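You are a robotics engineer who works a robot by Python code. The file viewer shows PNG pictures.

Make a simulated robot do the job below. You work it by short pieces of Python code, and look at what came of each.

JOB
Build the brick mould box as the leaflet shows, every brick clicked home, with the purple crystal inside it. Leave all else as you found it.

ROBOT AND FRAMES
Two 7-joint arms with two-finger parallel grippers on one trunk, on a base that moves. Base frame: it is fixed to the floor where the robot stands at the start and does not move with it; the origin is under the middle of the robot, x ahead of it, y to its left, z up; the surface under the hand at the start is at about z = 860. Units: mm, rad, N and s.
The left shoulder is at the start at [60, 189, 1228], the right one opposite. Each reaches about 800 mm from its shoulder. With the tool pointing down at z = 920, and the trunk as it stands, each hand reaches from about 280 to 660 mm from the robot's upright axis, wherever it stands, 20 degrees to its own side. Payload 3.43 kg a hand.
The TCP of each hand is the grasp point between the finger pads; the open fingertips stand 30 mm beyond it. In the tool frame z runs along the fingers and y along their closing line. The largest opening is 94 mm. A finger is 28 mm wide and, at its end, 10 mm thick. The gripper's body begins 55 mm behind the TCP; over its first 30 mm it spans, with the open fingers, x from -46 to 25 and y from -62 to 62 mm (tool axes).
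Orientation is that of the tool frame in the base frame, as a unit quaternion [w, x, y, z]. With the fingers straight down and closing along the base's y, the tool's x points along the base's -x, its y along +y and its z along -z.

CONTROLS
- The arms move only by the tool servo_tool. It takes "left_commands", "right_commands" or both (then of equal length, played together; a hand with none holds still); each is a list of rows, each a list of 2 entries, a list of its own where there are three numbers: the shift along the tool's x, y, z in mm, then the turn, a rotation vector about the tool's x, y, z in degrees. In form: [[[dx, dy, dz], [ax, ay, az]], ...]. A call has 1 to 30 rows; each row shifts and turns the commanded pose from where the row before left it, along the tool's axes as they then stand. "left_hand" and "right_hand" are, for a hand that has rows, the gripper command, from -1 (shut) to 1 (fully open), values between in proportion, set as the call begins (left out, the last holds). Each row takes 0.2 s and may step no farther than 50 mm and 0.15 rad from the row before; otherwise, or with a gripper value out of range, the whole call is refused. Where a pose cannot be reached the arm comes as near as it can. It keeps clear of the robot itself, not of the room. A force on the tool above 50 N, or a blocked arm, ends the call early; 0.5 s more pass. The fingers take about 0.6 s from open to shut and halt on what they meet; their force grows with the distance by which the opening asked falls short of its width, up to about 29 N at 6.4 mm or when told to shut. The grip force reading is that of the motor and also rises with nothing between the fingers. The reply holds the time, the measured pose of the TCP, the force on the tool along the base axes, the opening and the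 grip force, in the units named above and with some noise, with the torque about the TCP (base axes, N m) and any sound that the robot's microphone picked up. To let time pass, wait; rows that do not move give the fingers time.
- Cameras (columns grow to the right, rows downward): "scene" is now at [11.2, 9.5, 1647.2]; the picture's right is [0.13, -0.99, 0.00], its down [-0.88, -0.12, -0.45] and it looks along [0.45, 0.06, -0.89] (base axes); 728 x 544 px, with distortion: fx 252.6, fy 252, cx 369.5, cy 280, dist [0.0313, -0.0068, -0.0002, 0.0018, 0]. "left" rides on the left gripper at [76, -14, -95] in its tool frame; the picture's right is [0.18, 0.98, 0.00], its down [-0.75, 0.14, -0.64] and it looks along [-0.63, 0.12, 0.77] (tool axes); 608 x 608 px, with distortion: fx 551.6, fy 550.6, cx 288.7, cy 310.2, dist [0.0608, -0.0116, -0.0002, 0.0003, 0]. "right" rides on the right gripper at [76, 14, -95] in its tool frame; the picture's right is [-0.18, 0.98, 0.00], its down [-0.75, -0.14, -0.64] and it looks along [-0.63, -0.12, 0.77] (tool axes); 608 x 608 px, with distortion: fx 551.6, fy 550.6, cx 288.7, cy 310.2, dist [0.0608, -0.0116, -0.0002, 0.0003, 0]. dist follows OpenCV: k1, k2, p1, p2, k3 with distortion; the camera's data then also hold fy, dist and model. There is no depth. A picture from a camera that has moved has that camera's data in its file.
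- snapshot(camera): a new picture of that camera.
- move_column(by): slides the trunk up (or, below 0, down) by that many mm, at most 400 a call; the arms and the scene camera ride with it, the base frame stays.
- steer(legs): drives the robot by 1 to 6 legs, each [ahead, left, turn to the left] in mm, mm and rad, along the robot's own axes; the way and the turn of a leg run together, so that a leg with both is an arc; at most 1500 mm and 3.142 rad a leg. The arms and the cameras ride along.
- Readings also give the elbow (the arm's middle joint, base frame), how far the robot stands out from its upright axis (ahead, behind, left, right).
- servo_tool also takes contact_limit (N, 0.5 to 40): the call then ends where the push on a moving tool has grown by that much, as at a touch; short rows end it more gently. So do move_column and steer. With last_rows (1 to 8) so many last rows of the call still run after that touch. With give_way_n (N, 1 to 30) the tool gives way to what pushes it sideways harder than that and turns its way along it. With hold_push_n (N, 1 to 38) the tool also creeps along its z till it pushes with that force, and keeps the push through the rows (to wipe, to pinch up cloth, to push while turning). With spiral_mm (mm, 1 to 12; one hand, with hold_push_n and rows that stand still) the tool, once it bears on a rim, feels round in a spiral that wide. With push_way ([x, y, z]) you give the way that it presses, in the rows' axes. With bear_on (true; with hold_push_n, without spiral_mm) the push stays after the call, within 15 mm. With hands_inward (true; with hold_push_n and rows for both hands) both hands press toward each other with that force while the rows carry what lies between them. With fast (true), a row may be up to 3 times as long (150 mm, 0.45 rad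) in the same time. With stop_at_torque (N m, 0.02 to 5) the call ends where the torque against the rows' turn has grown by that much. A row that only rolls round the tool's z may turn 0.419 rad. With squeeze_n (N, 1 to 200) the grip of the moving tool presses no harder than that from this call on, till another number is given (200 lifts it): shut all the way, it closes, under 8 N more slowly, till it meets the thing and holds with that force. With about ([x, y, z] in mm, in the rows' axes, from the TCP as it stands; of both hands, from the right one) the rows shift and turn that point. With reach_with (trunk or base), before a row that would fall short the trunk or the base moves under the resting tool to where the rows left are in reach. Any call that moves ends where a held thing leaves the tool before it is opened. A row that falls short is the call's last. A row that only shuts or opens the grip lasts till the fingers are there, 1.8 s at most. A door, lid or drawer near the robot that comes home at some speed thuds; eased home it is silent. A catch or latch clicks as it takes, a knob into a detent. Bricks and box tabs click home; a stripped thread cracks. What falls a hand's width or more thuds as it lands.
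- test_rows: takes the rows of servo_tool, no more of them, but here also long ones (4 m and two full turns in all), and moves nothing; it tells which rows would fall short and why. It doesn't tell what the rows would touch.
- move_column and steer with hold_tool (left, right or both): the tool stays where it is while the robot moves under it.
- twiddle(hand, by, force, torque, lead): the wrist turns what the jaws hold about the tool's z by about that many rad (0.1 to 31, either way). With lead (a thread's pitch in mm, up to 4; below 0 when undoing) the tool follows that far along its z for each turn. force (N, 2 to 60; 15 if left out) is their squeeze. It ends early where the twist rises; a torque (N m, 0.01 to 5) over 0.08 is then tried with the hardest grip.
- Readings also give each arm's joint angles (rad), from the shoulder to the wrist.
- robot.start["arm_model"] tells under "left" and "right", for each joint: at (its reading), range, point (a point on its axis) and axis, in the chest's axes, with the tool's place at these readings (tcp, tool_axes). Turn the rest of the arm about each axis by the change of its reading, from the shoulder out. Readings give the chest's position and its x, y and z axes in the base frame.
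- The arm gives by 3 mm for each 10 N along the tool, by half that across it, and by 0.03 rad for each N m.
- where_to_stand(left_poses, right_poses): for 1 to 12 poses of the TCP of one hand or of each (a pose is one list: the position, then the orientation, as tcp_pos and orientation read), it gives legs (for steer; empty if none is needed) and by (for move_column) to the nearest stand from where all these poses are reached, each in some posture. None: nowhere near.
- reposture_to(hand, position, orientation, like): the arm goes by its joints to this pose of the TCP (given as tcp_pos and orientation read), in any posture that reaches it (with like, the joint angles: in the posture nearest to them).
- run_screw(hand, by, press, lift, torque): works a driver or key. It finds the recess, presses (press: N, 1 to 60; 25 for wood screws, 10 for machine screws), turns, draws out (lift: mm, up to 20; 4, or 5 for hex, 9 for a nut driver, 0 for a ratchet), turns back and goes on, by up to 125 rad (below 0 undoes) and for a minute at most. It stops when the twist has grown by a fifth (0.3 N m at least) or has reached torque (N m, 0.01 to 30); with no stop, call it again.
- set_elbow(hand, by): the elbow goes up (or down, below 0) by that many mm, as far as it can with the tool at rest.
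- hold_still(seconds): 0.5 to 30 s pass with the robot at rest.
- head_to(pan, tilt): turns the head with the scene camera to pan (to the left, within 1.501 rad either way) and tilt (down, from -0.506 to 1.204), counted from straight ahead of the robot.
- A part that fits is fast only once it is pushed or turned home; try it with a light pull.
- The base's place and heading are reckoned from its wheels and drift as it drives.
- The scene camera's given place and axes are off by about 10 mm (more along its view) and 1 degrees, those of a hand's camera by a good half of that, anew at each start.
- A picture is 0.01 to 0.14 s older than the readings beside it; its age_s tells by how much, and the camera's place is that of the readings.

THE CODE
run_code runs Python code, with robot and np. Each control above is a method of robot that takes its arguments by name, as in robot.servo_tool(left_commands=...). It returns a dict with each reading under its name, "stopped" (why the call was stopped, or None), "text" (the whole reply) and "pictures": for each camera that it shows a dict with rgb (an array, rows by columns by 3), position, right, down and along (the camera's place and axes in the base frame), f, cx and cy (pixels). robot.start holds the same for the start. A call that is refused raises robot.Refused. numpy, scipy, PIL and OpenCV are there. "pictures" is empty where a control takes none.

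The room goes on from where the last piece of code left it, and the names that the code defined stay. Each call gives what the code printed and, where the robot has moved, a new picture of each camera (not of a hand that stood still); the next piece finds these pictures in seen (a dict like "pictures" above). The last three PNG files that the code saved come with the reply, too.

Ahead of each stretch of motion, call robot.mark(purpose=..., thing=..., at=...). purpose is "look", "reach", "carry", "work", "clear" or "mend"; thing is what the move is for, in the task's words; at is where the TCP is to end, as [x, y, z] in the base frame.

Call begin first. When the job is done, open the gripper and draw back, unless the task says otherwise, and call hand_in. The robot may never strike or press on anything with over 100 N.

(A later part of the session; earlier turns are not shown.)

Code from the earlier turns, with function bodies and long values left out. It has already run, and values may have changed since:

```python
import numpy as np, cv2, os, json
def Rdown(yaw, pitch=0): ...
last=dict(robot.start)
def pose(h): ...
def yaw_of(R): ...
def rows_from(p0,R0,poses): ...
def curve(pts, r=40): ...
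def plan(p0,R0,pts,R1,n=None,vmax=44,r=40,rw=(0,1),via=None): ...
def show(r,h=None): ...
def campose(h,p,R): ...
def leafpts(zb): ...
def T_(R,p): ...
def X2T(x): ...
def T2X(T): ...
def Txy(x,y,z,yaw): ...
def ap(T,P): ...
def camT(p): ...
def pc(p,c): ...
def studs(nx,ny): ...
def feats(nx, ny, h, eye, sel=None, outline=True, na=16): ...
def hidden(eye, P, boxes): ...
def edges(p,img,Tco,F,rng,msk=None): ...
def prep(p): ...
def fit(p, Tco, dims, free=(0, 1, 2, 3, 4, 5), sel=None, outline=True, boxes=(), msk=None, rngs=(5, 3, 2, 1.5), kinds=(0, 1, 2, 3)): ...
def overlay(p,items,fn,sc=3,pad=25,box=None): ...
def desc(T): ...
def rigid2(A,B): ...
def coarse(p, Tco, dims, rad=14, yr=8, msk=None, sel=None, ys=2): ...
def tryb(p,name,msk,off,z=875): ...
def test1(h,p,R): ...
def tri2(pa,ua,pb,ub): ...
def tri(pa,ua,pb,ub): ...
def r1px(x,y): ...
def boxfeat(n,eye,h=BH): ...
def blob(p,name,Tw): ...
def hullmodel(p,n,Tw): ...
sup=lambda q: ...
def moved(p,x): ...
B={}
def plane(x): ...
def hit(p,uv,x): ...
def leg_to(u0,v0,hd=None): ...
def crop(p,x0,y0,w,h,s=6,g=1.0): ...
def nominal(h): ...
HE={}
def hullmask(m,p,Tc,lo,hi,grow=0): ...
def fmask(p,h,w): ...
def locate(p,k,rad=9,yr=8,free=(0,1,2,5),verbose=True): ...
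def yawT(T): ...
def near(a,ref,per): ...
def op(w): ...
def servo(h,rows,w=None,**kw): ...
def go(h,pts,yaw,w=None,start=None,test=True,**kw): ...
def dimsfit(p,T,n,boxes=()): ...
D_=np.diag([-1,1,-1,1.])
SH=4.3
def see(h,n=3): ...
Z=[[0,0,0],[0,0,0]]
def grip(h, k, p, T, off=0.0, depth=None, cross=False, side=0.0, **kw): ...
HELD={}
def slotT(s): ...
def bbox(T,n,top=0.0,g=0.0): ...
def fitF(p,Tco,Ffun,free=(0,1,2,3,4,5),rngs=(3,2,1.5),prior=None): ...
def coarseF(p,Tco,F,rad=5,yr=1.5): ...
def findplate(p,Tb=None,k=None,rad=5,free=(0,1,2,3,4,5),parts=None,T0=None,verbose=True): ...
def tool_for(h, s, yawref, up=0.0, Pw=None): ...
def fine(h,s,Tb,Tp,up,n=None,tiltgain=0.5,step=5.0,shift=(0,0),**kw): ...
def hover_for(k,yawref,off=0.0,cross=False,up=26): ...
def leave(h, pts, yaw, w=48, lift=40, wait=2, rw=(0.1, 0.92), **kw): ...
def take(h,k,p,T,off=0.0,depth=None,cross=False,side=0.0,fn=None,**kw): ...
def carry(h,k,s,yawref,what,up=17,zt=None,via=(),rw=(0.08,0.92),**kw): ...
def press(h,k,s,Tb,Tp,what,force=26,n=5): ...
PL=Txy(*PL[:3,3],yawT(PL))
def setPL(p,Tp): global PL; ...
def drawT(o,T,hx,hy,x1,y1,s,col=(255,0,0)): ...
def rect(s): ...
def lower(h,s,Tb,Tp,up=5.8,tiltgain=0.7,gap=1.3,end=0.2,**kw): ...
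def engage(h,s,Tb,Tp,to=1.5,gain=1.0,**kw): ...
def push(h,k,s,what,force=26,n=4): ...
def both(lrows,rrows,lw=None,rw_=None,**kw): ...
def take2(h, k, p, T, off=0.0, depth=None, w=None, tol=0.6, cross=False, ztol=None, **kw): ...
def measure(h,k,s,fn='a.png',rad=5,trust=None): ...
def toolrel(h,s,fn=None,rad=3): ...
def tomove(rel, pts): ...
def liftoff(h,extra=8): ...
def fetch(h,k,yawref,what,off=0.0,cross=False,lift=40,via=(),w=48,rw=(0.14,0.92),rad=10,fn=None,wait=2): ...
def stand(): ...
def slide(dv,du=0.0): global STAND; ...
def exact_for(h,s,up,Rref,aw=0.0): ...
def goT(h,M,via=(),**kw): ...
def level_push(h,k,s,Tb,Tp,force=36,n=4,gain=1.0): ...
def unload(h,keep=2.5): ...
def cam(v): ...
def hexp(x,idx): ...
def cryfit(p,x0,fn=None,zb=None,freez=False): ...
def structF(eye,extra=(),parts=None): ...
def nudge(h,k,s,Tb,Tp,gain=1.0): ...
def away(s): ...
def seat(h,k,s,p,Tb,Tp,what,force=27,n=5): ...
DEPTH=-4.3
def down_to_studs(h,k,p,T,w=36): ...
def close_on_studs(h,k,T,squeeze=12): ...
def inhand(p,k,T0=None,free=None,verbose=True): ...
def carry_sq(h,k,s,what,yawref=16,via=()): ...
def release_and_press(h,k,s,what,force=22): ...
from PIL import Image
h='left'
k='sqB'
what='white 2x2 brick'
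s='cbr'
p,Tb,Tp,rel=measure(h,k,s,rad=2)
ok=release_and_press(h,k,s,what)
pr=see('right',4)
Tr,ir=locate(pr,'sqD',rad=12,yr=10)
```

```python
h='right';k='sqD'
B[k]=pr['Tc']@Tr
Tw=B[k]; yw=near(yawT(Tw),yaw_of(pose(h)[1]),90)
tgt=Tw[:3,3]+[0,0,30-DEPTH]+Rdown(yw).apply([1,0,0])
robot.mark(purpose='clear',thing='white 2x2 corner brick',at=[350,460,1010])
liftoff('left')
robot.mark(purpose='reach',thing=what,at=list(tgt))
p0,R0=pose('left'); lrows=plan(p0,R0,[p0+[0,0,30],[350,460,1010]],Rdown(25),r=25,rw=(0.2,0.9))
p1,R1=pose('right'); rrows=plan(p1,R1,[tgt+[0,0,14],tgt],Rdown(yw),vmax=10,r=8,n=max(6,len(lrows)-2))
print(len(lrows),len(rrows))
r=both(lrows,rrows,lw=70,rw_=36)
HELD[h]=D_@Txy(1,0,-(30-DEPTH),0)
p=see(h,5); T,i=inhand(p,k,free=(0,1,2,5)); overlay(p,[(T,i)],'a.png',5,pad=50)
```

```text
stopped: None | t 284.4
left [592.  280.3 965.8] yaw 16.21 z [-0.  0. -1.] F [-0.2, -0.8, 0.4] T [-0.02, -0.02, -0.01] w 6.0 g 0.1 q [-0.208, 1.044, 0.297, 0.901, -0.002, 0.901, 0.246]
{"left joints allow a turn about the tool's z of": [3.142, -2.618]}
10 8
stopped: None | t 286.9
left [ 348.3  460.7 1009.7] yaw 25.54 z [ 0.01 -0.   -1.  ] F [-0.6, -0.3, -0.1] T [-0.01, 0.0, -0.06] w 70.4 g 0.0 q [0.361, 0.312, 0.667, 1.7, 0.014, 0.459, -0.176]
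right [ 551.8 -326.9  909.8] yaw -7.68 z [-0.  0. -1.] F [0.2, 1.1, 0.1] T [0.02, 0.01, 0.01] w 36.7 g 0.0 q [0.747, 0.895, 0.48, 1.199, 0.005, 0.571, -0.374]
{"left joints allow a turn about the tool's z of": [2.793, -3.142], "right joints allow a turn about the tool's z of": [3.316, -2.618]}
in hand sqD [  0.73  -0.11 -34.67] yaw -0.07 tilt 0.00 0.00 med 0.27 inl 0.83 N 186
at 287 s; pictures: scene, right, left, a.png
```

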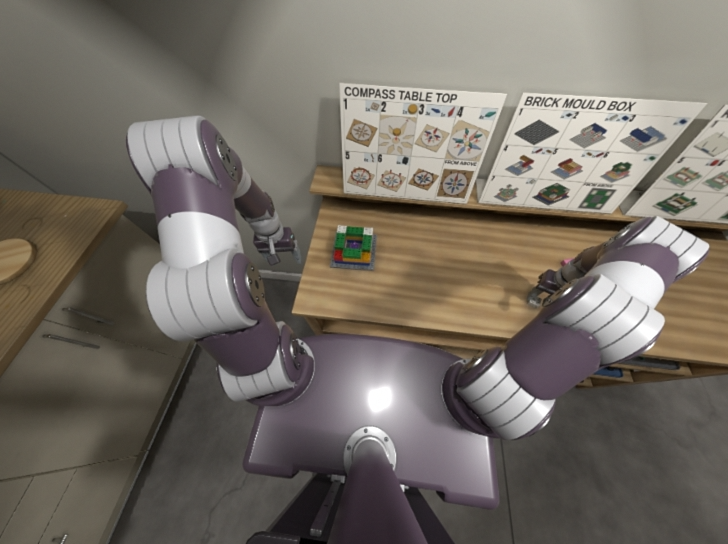

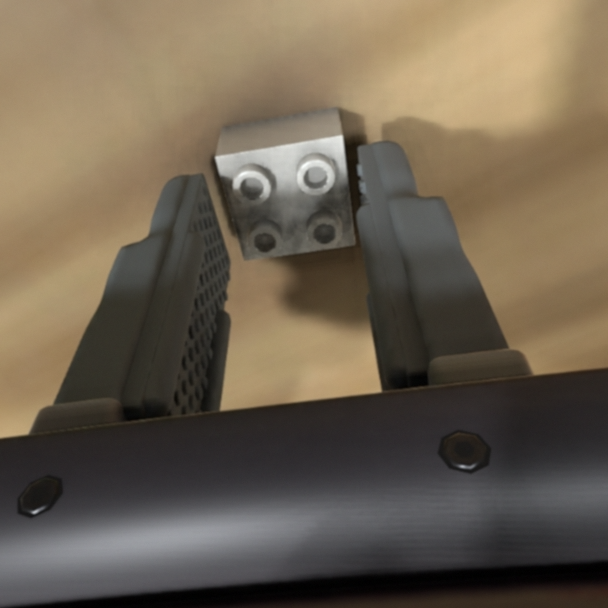

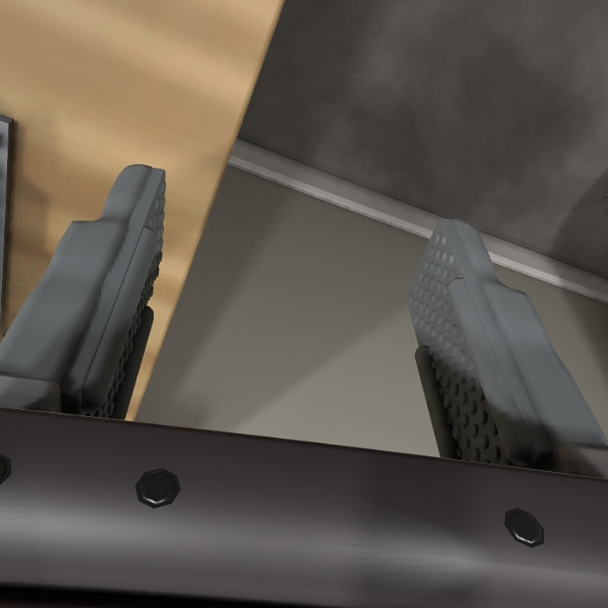

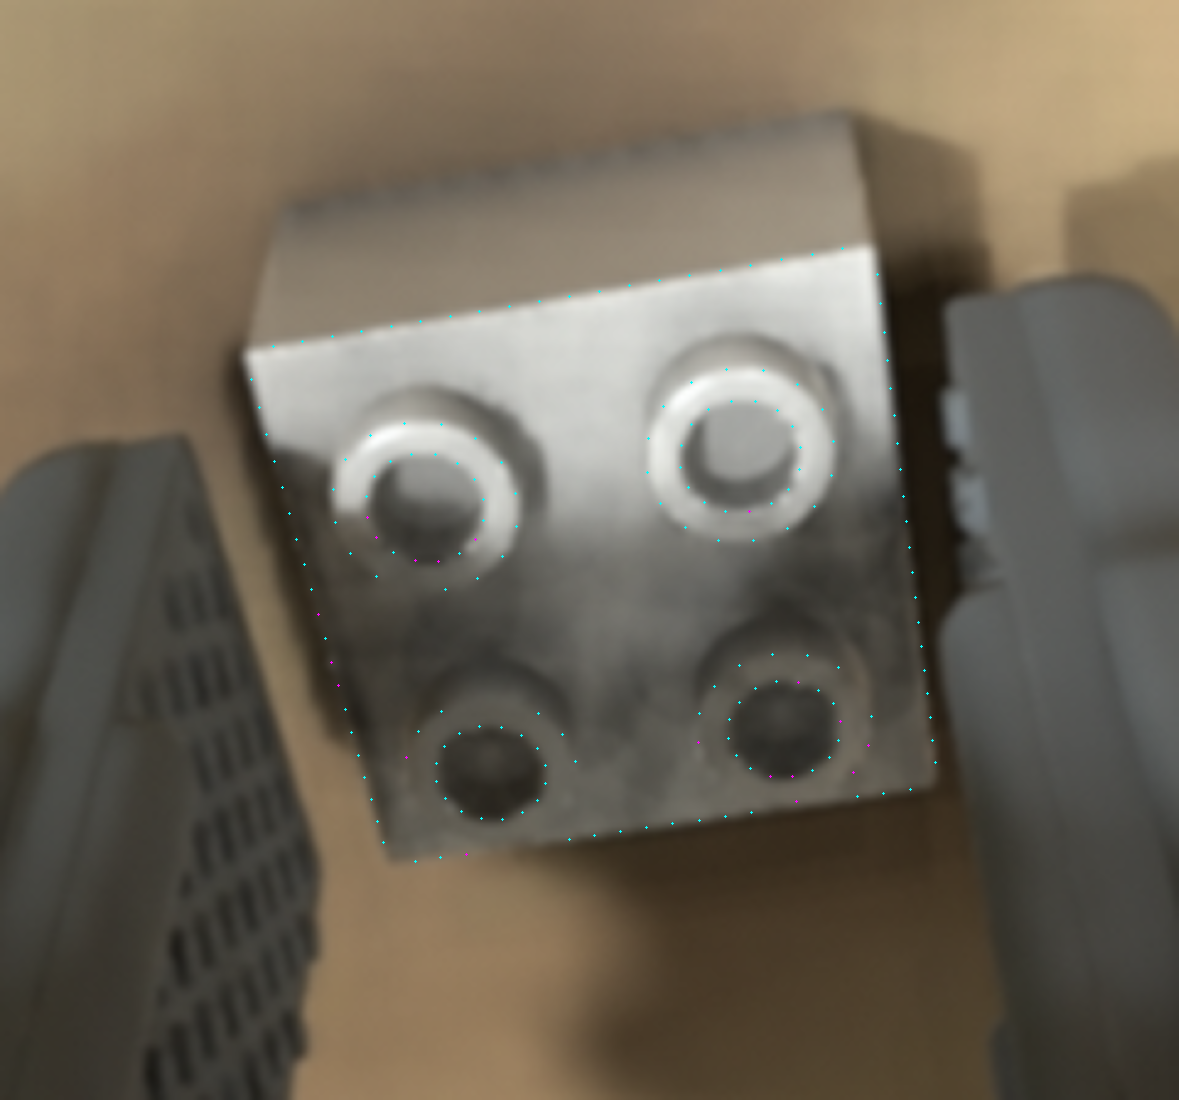

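```python
H=D_@HE[h]@T
servo(h,[Z],w=0,squeeze_n=12); HELD[h]=D_@Txy(H[0,3],-0.2,H[2,3],0)
p=see(h,5); T,i=inhand(p,k,free=(0,1,2,5)); HELD[h]=HE[h]@T; overlay(p,[(T,i)],'a.png',5,pad=50)
for s_ in ['cfr','cfl']:
    c=(PL@slotT(s_))[:3,3]
    for yw in [16,106]:
        for dz in [37,72]:
            print(s_,yw,dz,c, test1('right',c+[0,0,dz],Rdown(yw))[:330])
```

```text
stopped: None | t 288.0
right [ 551.4 -326.7  909.6] yaw -7.57 z [-0.    0.01 -1.  ] F [0.4, 0.3, 0.6] T [0.02, 0.04, 0.02] w 24.8 g 11.4 q [0.749, 0.895, 0.48, 1.201, 0.01, 0.571, -0.379]
{'left_mean force': [0.05, -0.22, 0.25], 'right_mean force': [0.0, 0.19, 0.13], "right joints allow a turn about the tool's z of": [3.316, -2.618]}
in hand sqD [  1.12  -0.07 -34.24] yaw 0.27 tilt 0.00 0.00 med 0.27 inl 0.45 N 108
cfr 16 37 [499.34 253.3  921.3 ] every row is in reach
cfr 16 72 [499.34 253.3  921.3 ] every row is in reach
cfr 106 37 [499.34 253.3  921.3 ] every row is in reach
cfr 106 72 [499.34 253.3  921.3 ] every row is in reach
cfl 16 37 [472.93 345.6  921.3 ] right hand would fall short: row 1 (row 1: joint 6 at its end (1 is at the shoulder); short by 5.0 mm and 0.0 rad; another posture of the arm reaches the last pose; with reach_with the robot looks for a place from which the rows are in reach)
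cfl 16 72 [472.93 345.6  921.3 ] right hand would fall short: row 1 (row 1: joint 6 at its end (1 is at the shoulder); short by 14.0 mm and 0.0 rad; the last pose is in reach with the trunk moved by 50.0 mm; with reach_with the robot looks for a place from which the rows are in reach)
cfl 106 37 [472.93 345.6  921.3 ] right hand would fall short: row 1 (row 1: joint 6 at its end (1 is at the shoulder); short by 5.0 mm and 0.017 rad; another posture of the arm reaches the last pose; with reach_with the robot looks for a place from which the rows are in reach)
cfl 106 72 [472.93 345.6  921.3 ] right hand would fall short: row 1 (row 1: joint 6 at its end (1 is at the shoulder); short by 14.0 mm and 0.035 rad; the last pose is in reach with the trunk moved by 50.0 mm; with reach_with the robot looks for a place from which the rows are in reach)
at 288 s; pictures: scene, right, a.png
```

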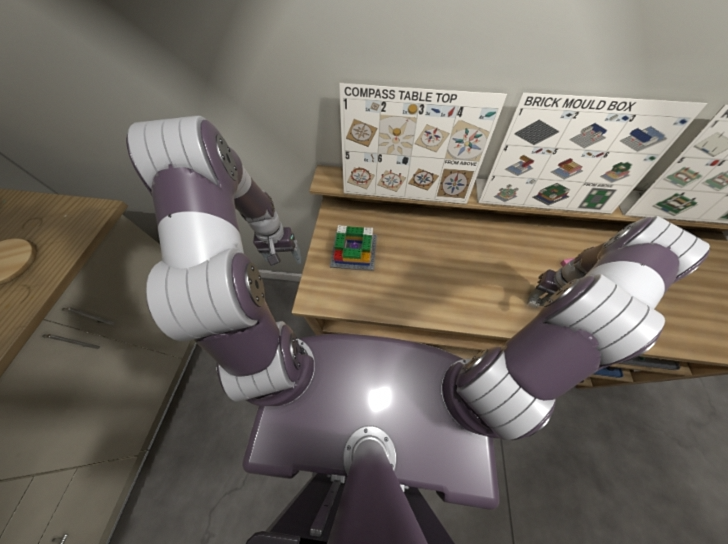

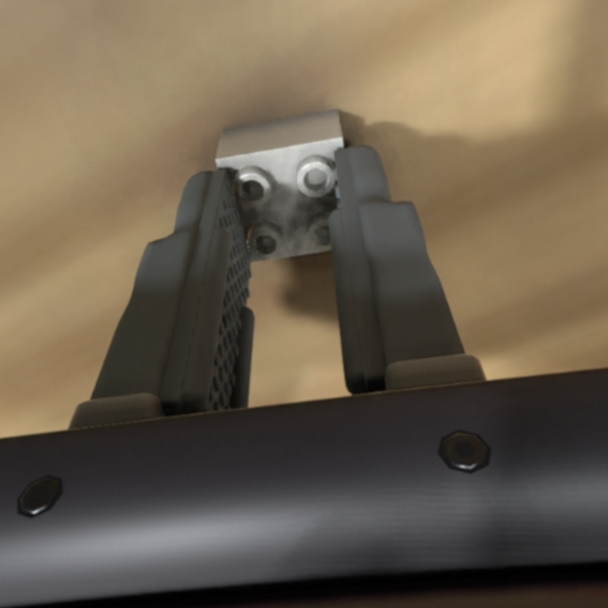

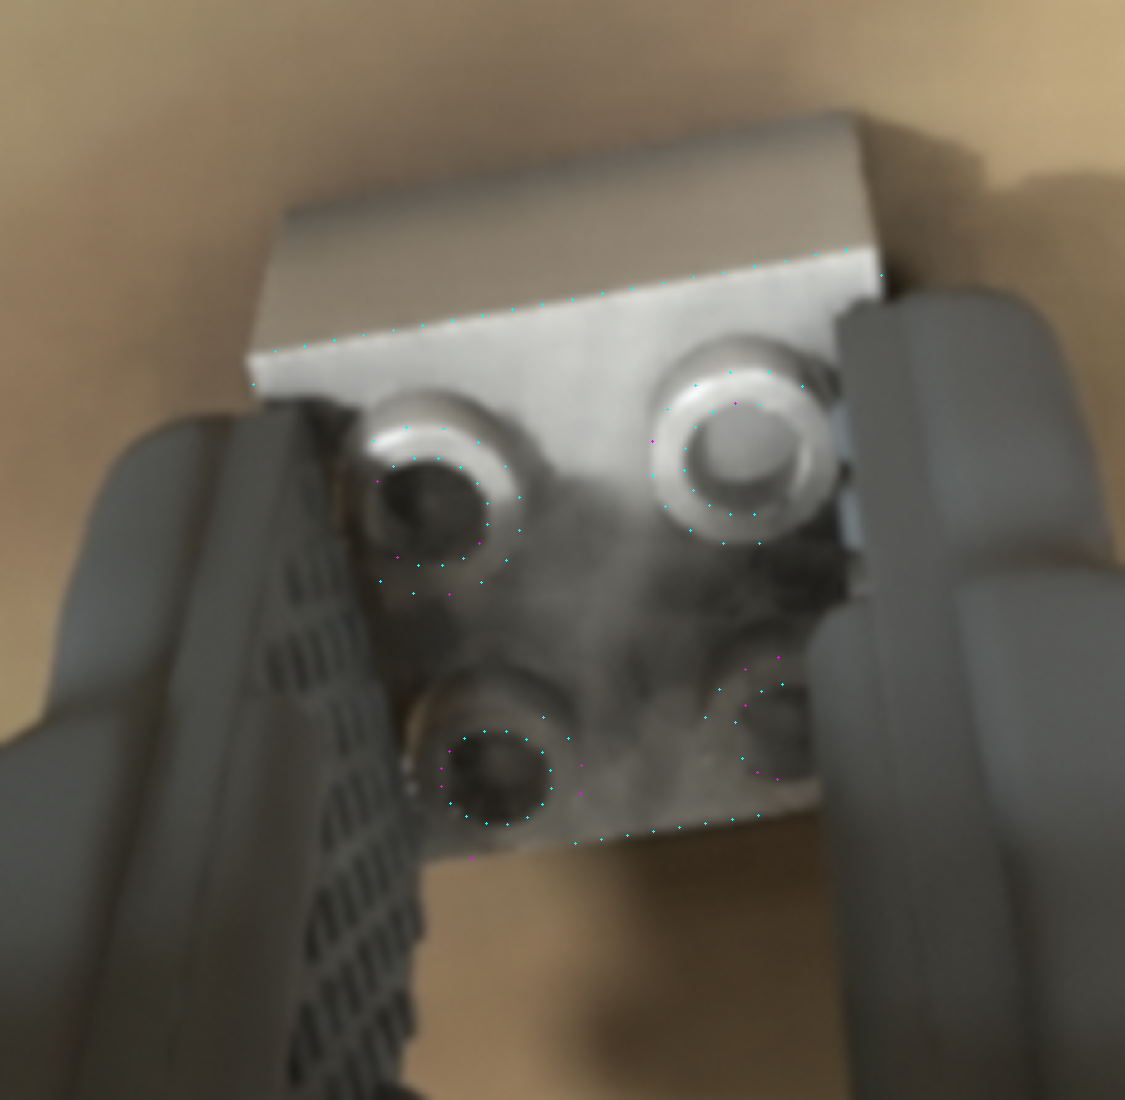

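```python
def carry_sq2(h,k,s,what,yawref=16,first=True):
    q,yw=tool_for(h,s,yawref,28); robot.mark(purpose='carry',thing=what,at=list(q-[0,0,25]))
    if first:
        servo(h,[[[0,0,-4],[0,0,0]],[[0,0,-8],[0,0,0]]])
        p=see(h); T,i=inhand(p,k); d_=(HE[h]@T-HELD[h])[:3,3]
        assert np.linalg.norm(d_)<1.5 and 23<last[h+'_width']<27,'slipped'
    p0,_=pose(h); zt=q[2]+10; aw=(PL@slotT(s))[:3,:3]@np.r_[away(s),0]; q=q+aw*1.5
    d=(q-p0)*[1,1,0]; L=np.linalg.norm(d); d/=L
    go(h,[p0+d*10+[0,0,28],np.r_[(q-d*min(200,L*0.6))[:2],zt],[q[0],q[1],zt],q],yw,rw=(0.1,0.85),r=30,vmax=42)
    return measure(h,k,s)
s='cfr'
p,Tb,Tp,rel=carry_sq2(h,k,s,what,yawref=16)
```

```text
stopped: None | t 288.8
right [ 553.5 -327.5  922.3] yaw -7.57 z [-0.    0.01 -1.  ] F [-0.4, -0.7, 0.6] T [0.01, 0.03, 0.0] w 24.8 g 11.0 q [0.747, 0.864, 0.478, 1.218, 0.01, 0.586, -0.379]
{"right joints allow a turn about the tool's z of": [3.316, -2.618]}
in hand sqD [  1.25  -0.08 -34.52] yaw 0.32 tilt 0.00 -0.00 med 0.26 inl 0.43 N 105
stopped: None | t 293.3
right [497.8 251.4 983. ] yaw 15.87 z [-0.   -0.01 -1.  ] F [0.0, 0.1, -0.1] T [-0.03, -0.03, -0.06] w 24.8 g 10.9 q [-0.553, 0.86, 0.368, 1.124, -0.002, 0.791, 0.525]
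{"right joints allow a turn about the tool's z of": [2.443, -3.491]}
in hand sqD [  0.98  -0.04 -33.96] yaw 0.24 tilt 0.00 -0.00 med 0.26 inl 0.51 N 118
plate [ 0.2  1.  -1.5  0. ] [533.83 311.79 862.86] yaw 16.17 tilt 0.45 -0.29 med 0.21 inl 0.96 N 778
brick from its seat (slot axes): [-3.12 -0.58 27.66] yaw -0.03 tilt -0.19 0.09
at 293 s; pictures: scene, right, a.png
```

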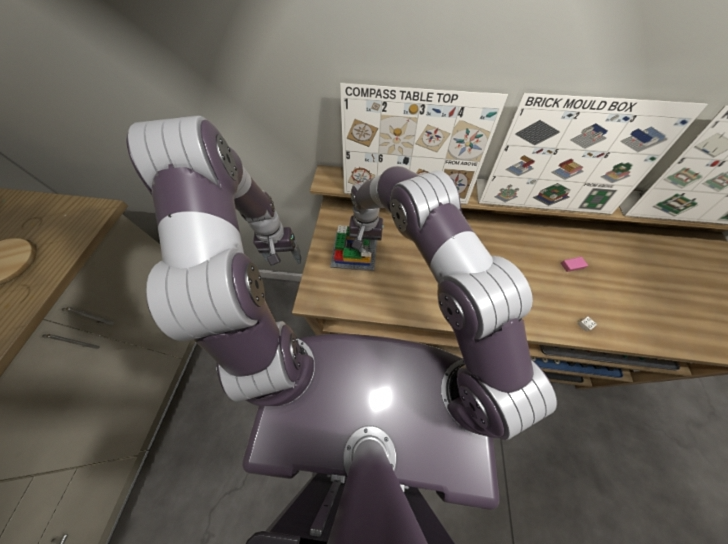

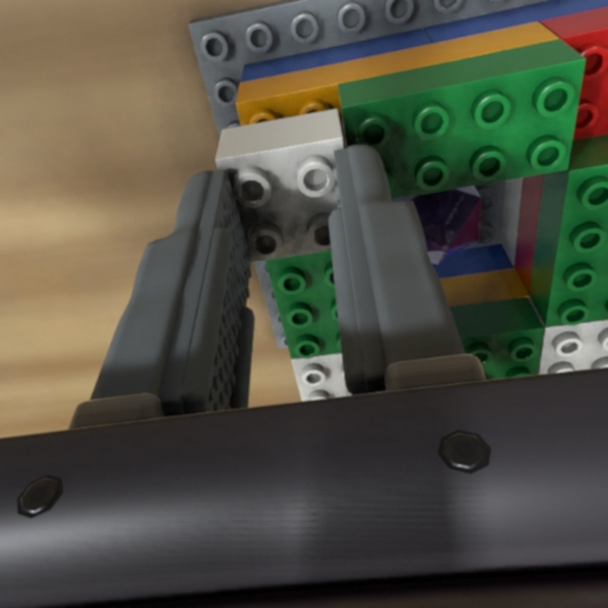

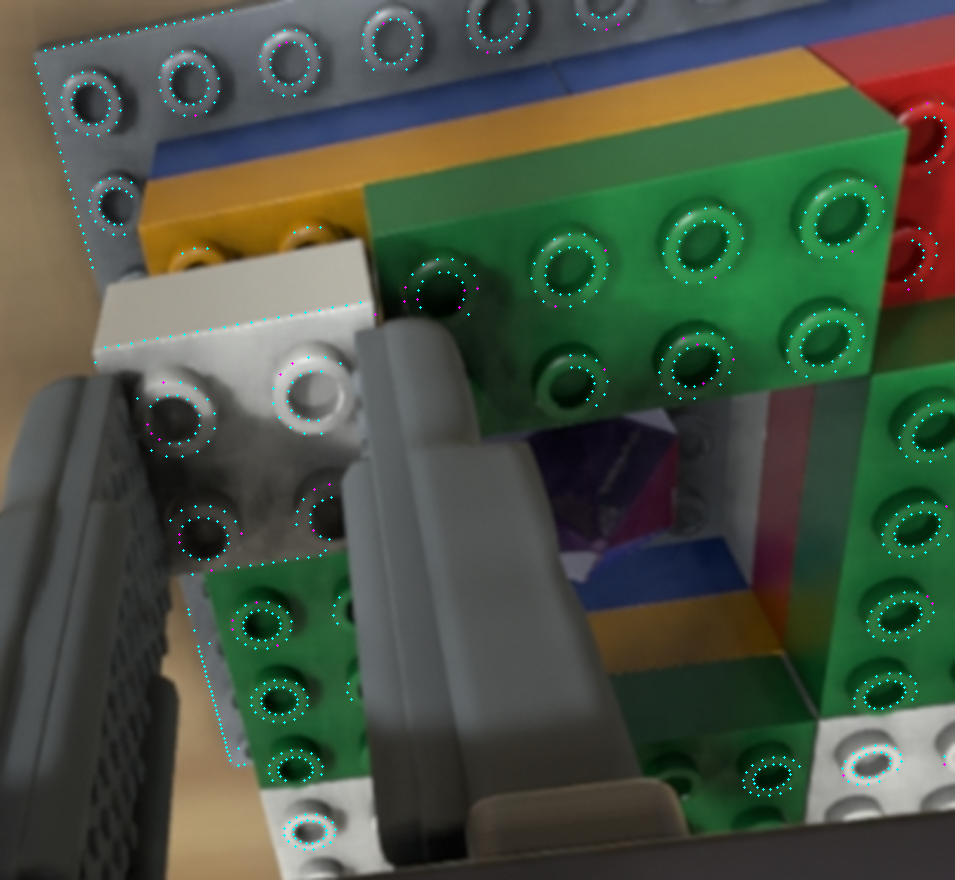

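```python
setPL(p,Tp); r=lower(h,s,Tb,Tp,up=7.5,tiltgain=0.5,gap=1.4,end=0.7,contact_limit=3); p,Tb,Tp,rel=measure(h,k,s,rad=3)
```

```text
stopped: None | t 294.8
right [498.7 253.8 961.1] yaw 15.87 z [-0.   -0.01 -1.  ] F [-0.2, -0.3, 0.8] T [0.0, 0.0, 0.03] w 24.8 g 10.9 q [-0.552, 0.915, 0.372, 1.093, -0.002, 0.768, 0.525]
{"right joints allow a turn about the tool's z of": [2.443, -3.491]}
in hand sqD [  0.91  -0.04 -33.83] yaw 0.28 tilt 0.00 -0.00 med 0.25 inl 0.48 N 113
plate [0.19 0.   2.   0.  ] [533.   313.74 862.38] yaw 16.20 tilt 0.40 -0.20 med 0.21 inl 0.95 N 587
brick from its seat (slot axes): [-1.14 -0.4   6.37] yaw -0.07 tilt -0.14 0.01
at 295 s; pictures: scene, right, a.png
```

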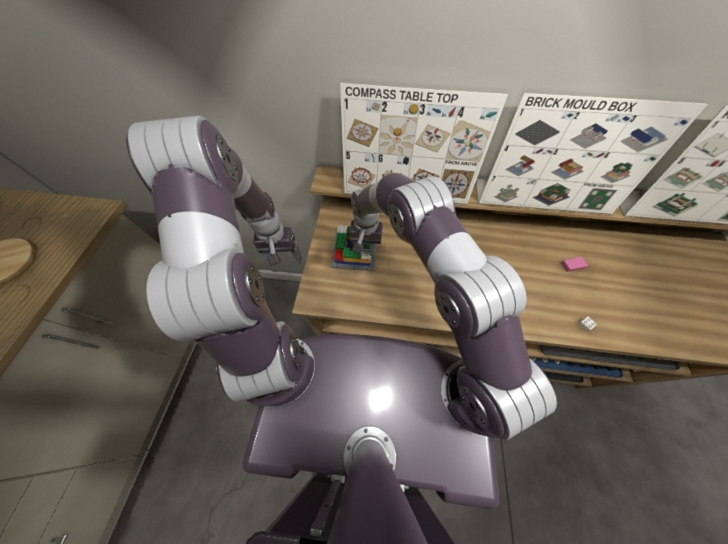

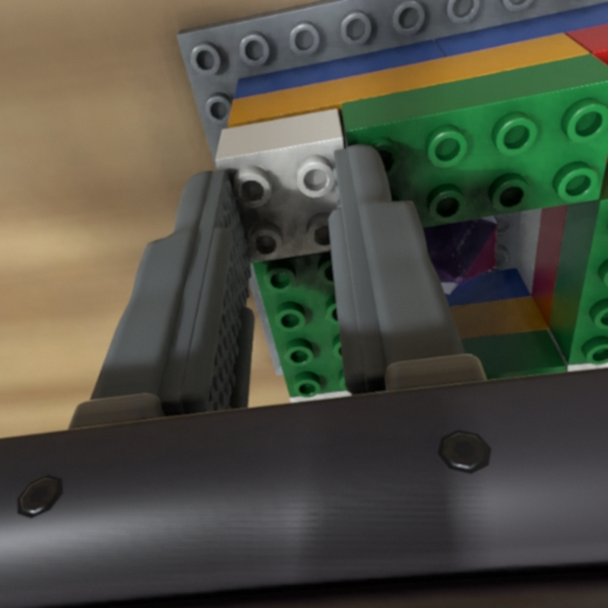

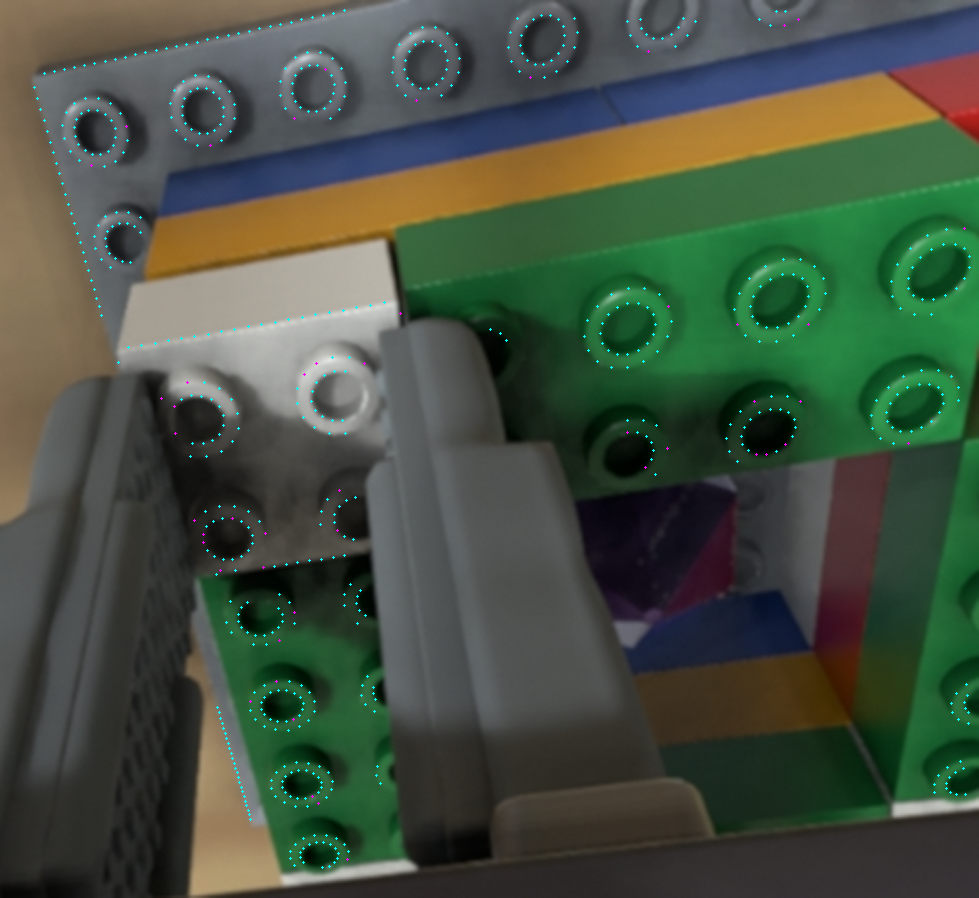

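```python
r=engage(h,s,Tb,Tp,to=2.6,gain=1.0); p,Tb,Tp,rel=measure(h,k,s,rad=2)
```

```text
stopped: None | t 295.9
right [500.2 253.9 958.6] yaw 15.87 z [-0.   -0.01 -1.  ] F [-1.1, -0.5, 1.6] T [-0.03, 0.02, 0.04] w 24.8 g 11.1 q [-0.552, 0.929, 0.367, 1.079, -0.002, 0.771, 0.524]
{"right joints allow a turn about the tool's z of": [2.443, -3.491]}
in hand sqD [  0.94  -0.05 -33.89] yaw 0.28 tilt 0.00 -0.00 med 0.25 inl 0.50 N 114
plate [0.2 0.5 0.5 0. ] [533.91 312.82 862.06] yaw 16.20 tilt 0.39 -0.23 med 0.20 inl 0.96 N 593
brick from its seat (slot axes): [-0.27  0.39  4.18] yaw -0.06 tilt -0.13 0.04
at 296 s; pictures: scene, a.png
```

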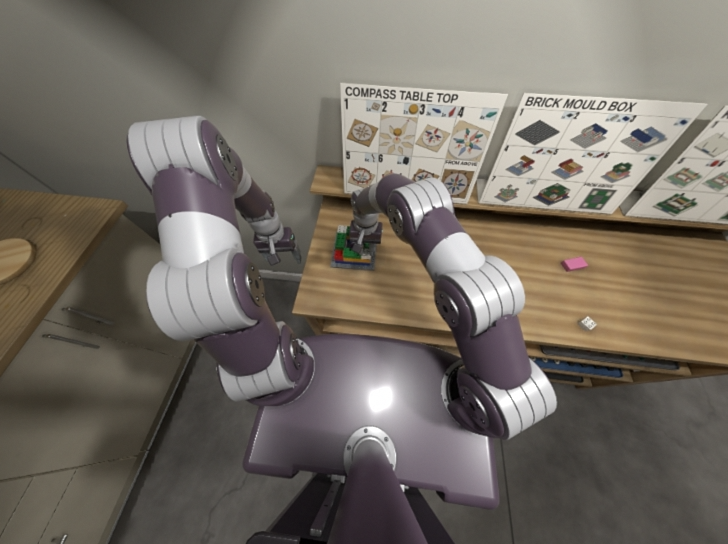

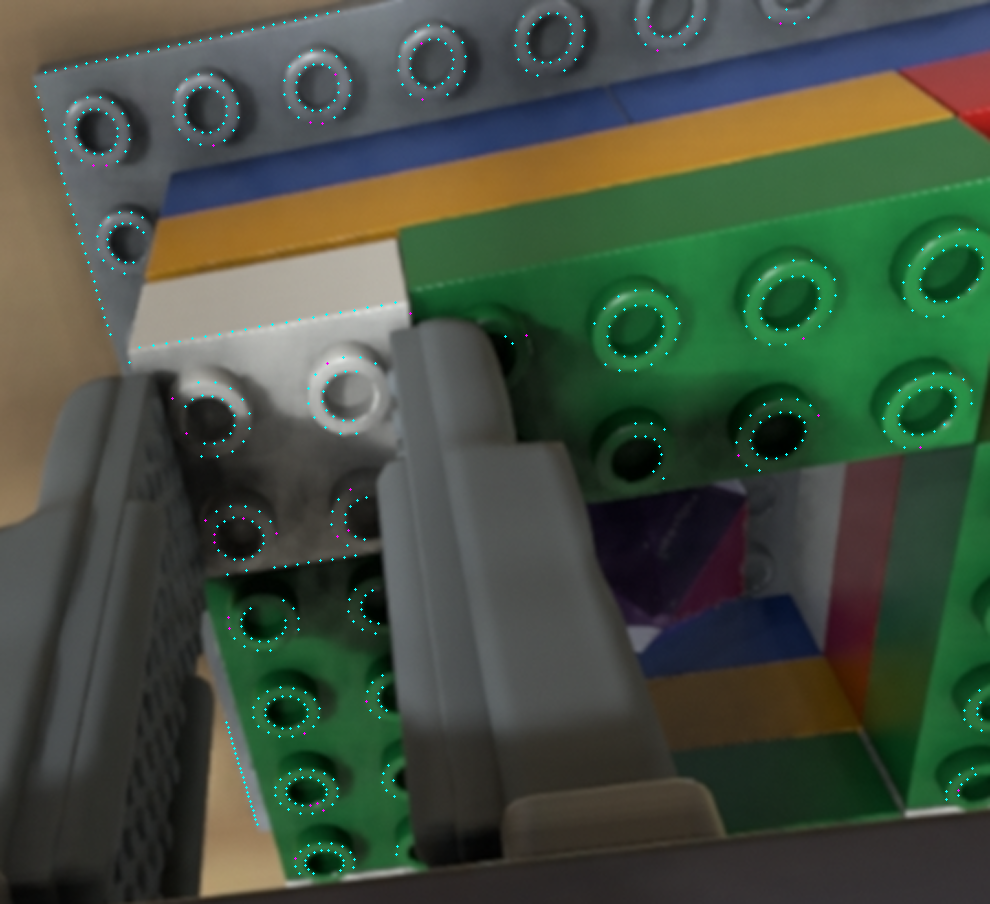

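```python
p,Tb,Tp,rel=measure(h,k,s,rad=2,fn=None)
p,Tb2,Tp2,rel2=measure(h,k,s,rad=2,trust=False,fn=None)
print(last['right_wrist_force'],SH)
im=Image.fromarray(np.clip(p['rgb'],0,255).astype(np.uint8)).crop((190,70,410,290)).resize((1100,1100),Image.BICUBIC); im.save('a.png')
```

```text
in hand sqD [  0.97  -0.05 -33.94] yaw 0.29 tilt 0.00 0.00 med 0.27 inl 0.50 N 114
plate [0.2 0.5 0.5 0. ] [533.92 312.82 862.05] yaw 16.20 tilt 0.40 -0.24 med 0.20 inl 0.95 N 593
brick from its seat (slot axes): [-0.27  0.38  4.19] yaw -0.06 tilt -0.14 0.04
in hand sqD [  0.95  -0.05 -33.91] yaw 0.29 tilt 0.00 0.00 med 0.26 inl 0.50 N 116
plate [0.2 0.5 0.5 0. ] [533.91 312.8  862.05] yaw 16.19 tilt 0.40 -0.25 med 0.20 inl 0.95 N 593
brick from its seat (slot axes): [-0.44  0.39  4.5 ] yaw -0.03 tilt -0.14 0.06
[-1.1, -0.5, 1.6] 4.3
at 296 s; pictures: a.png
```

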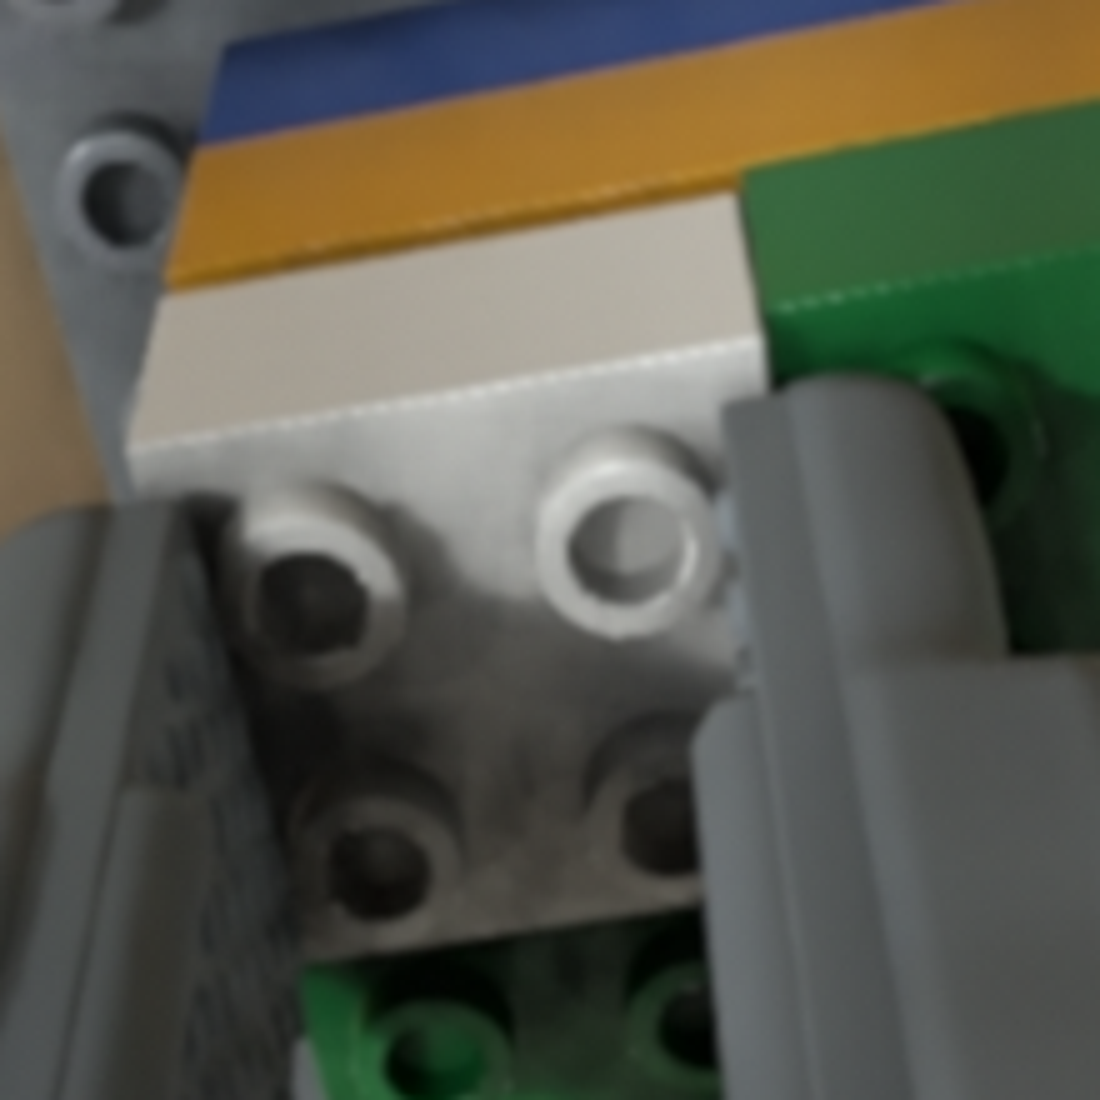

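```python
Ts=HE[h]@Tp@slotT(s); dl=Ts[:3,:3]@np.array([0.35,-0.15,0])
servo(h,[[[float(dl[0]),float(dl[1]),-1.2],[0,0,0]],[[0,0,0.7],[0,0,0]],[[0,0,1.2],[0,0,0]]])
p,Tb,Tp,rel=measure(h,k,s,rad=2,fn=None)
p,Tb2,Tp2,rel2=measure(h,k,s,rad=2,trust=False,fn=None)
im=Image.fromarray(np.clip(p['rgb'],0,255).astype(np.uint8)).crop((190,70,410,290)).resize((1100,1100),Image.BICUBIC); im.save('a.png')
```

```text
stopped: None | t 296.8
right [500.1 252.9 958.3] yaw 15.87 z [-0.   -0.01 -1.  ] F [0.7, -1.1, 1.2] T [-0.05, 0.0, 0.02] w 24.8 g 10.8 q [-0.55, 0.927, 0.367, 1.08, -0.003, 0.77, 0.524]
{"right joints allow a turn about the tool's z of": [2.443, -3.491]}
in hand sqD [  0.96  -0.05 -33.92] yaw 0.26 tilt 0.00 -0.00 med 0.25 inl 0.50 N 114
plate [ 0.2  0.  -0.5  0. ] [534.04 311.65 861.69] yaw 16.17 tilt 0.34 -0.31 med 0.20 inl 0.94 N 595
brick from its seat (slot axes): [-0.3   0.43  4.23] yaw -0.03 tilt -0.18 -0.02
in hand sqD [  0.98  -0.06 -33.94] yaw 0.27 tilt 0.00 0.00 med 0.24 inl 0.48 N 112
plate [ 0.2  0.  -0.5  0. ] [534.04 311.64 861.7 ] yaw 16.16 tilt 0.34 -0.31 med 0.20 inl 0.94 N 600
brick from its seat (slot axes): [-0.44  0.43  4.51] yaw -0.02 tilt -0.18 -0.01
at 297 s; pictures: scene, a.png
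```

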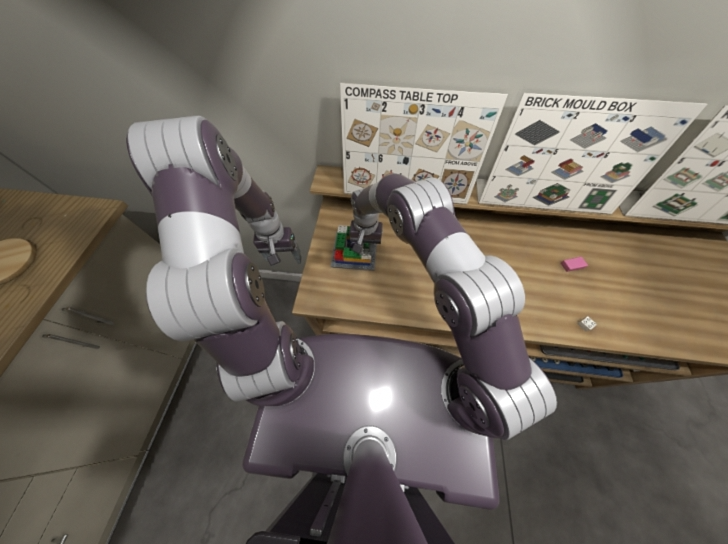

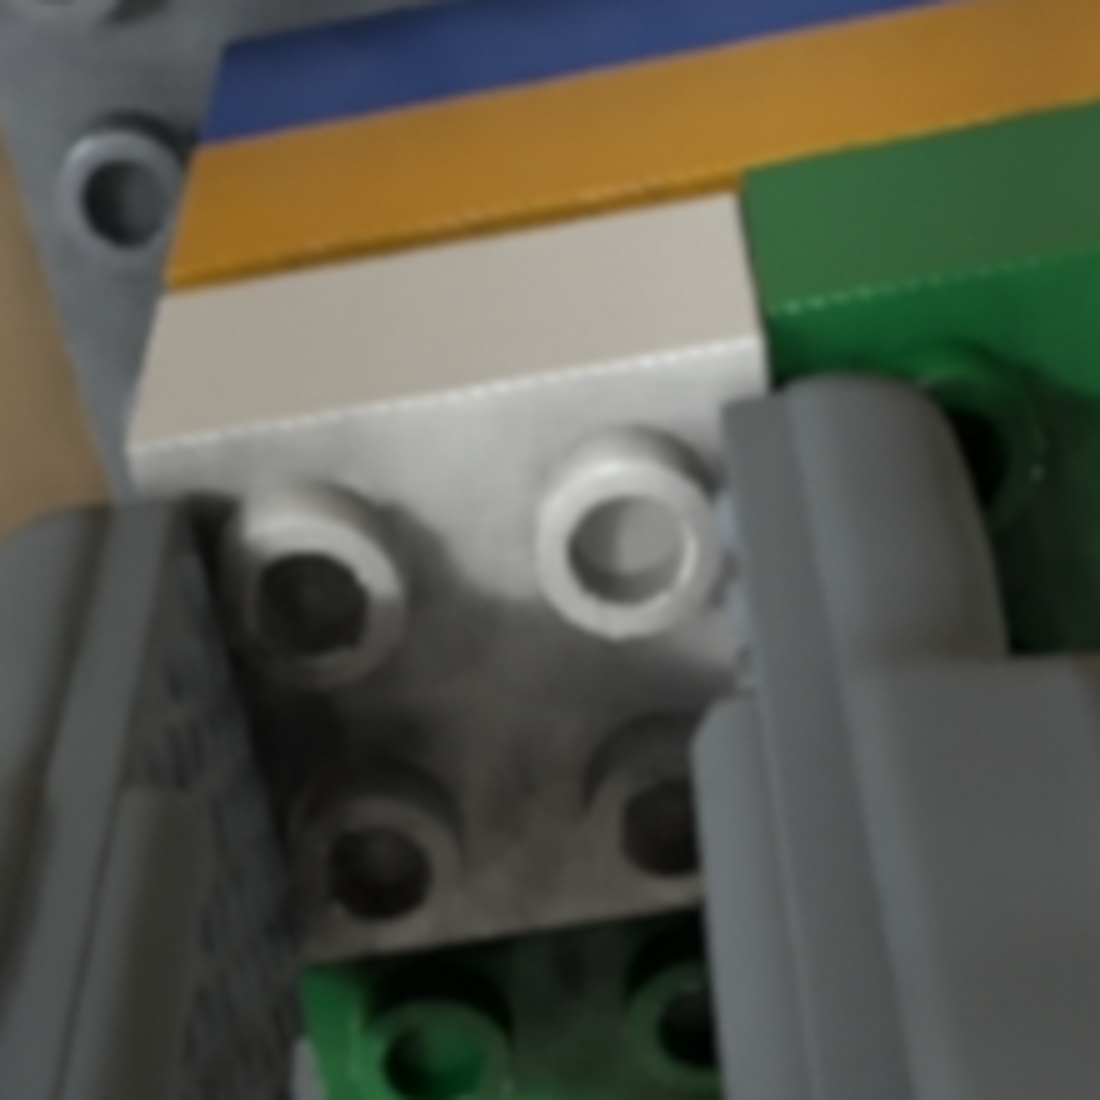

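```python
ok=release_and_press(h,k,s,what); print(ok)
```

```text
stopped: None | t 298.0
right [501.7 253.  964.1] yaw 15.63 z [-0.   -0.01 -1.  ] F [-0.8, 0.5, 0.2] T [0.03, 0.0, 0.0] w 31.2 g 0.1 q [-0.55, 0.915, 0.365, 1.086, -0.005, 0.78, 0.524]
{"right joints allow a turn about the tool's z of": [2.443, -3.491]}
in hand sqD [  0.87  -0.18 -40.  ] yaw 0.75 tilt 0.00 0.00 med 0.30 inl 0.74 N 174
plate [ 0.19  1.   -0.5   0.  ] [535.64 311.32 861.78] yaw 15.96 tilt 0.31 -0.38 med 0.21 inl 0.94 N 685
free brick from its seat [-0.26  0.36  4.14] yaw 0.41 tilt -0.14 -0.06
tool [-1.23  0.59 44.14]
stopped: None | t 298.6
right [502.  253.  964.2] yaw 15.63 z [-0.   -0.01 -1.  ] F [-0.4, -0.6, -0.7] T [0.02, -0.01, -0.03] w 6.1 g 0.0 q [-0.55, 0.916, 0.363, 1.084, -0.005, 0.784, 0.524]
{'left_mean force': [-0.08, -0.4, 0.25], 'right_mean force': [0.05, 0.29, 0.13], "right joints allow a turn about the tool's z of": [2.443, -3.491]}
stopped: None | t 299.3
right [501.5 253.7 960.8] yaw 15.63 z [-0.   -0.01 -1.  ] F [1.1, -0.3, 1.4] T [-0.05, -0.01, -0.01] w 5.9 g 0.3 q [-0.55, 0.927, 0.363, 1.077, -0.007, 0.782, 0.525]
{"right joints allow a turn about the tool's z of": [2.443, -3.491]}
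stopped: None | t 300.4
right [500.3 253.8 958.4] yaw 15.87 z [ 0.   -0.01 -1.  ] F [-2.6, -4.1, 23.5] T [-0.11, 0.1, 0.01] w 6.0 g 0.6 q [-0.548, 0.946, 0.358, 1.063, -0.003, 0.78, 0.52]
{'left_mean force': [0.01, 0.07, 0.09], 'right_mean force': [-1.67, -2.24, 14.62], "right joints allow a turn about the tool's z of": [2.443, -3.491], 'heard': 'click'}
plate [0.16 0.   0.5  0.  ] [533.26 312.3  862.71] yaw 16.24 tilt 0.37 -0.31 med 0.21 inl 0.94 N 475
tool in slot frame [-0.62  0.54 37.53] yaw -0.37 tilt -0.32 -0.03
SEATED fingertips over the seat -0.17
True
at 300 s; pictures: scene, right, b.png, a.png
```

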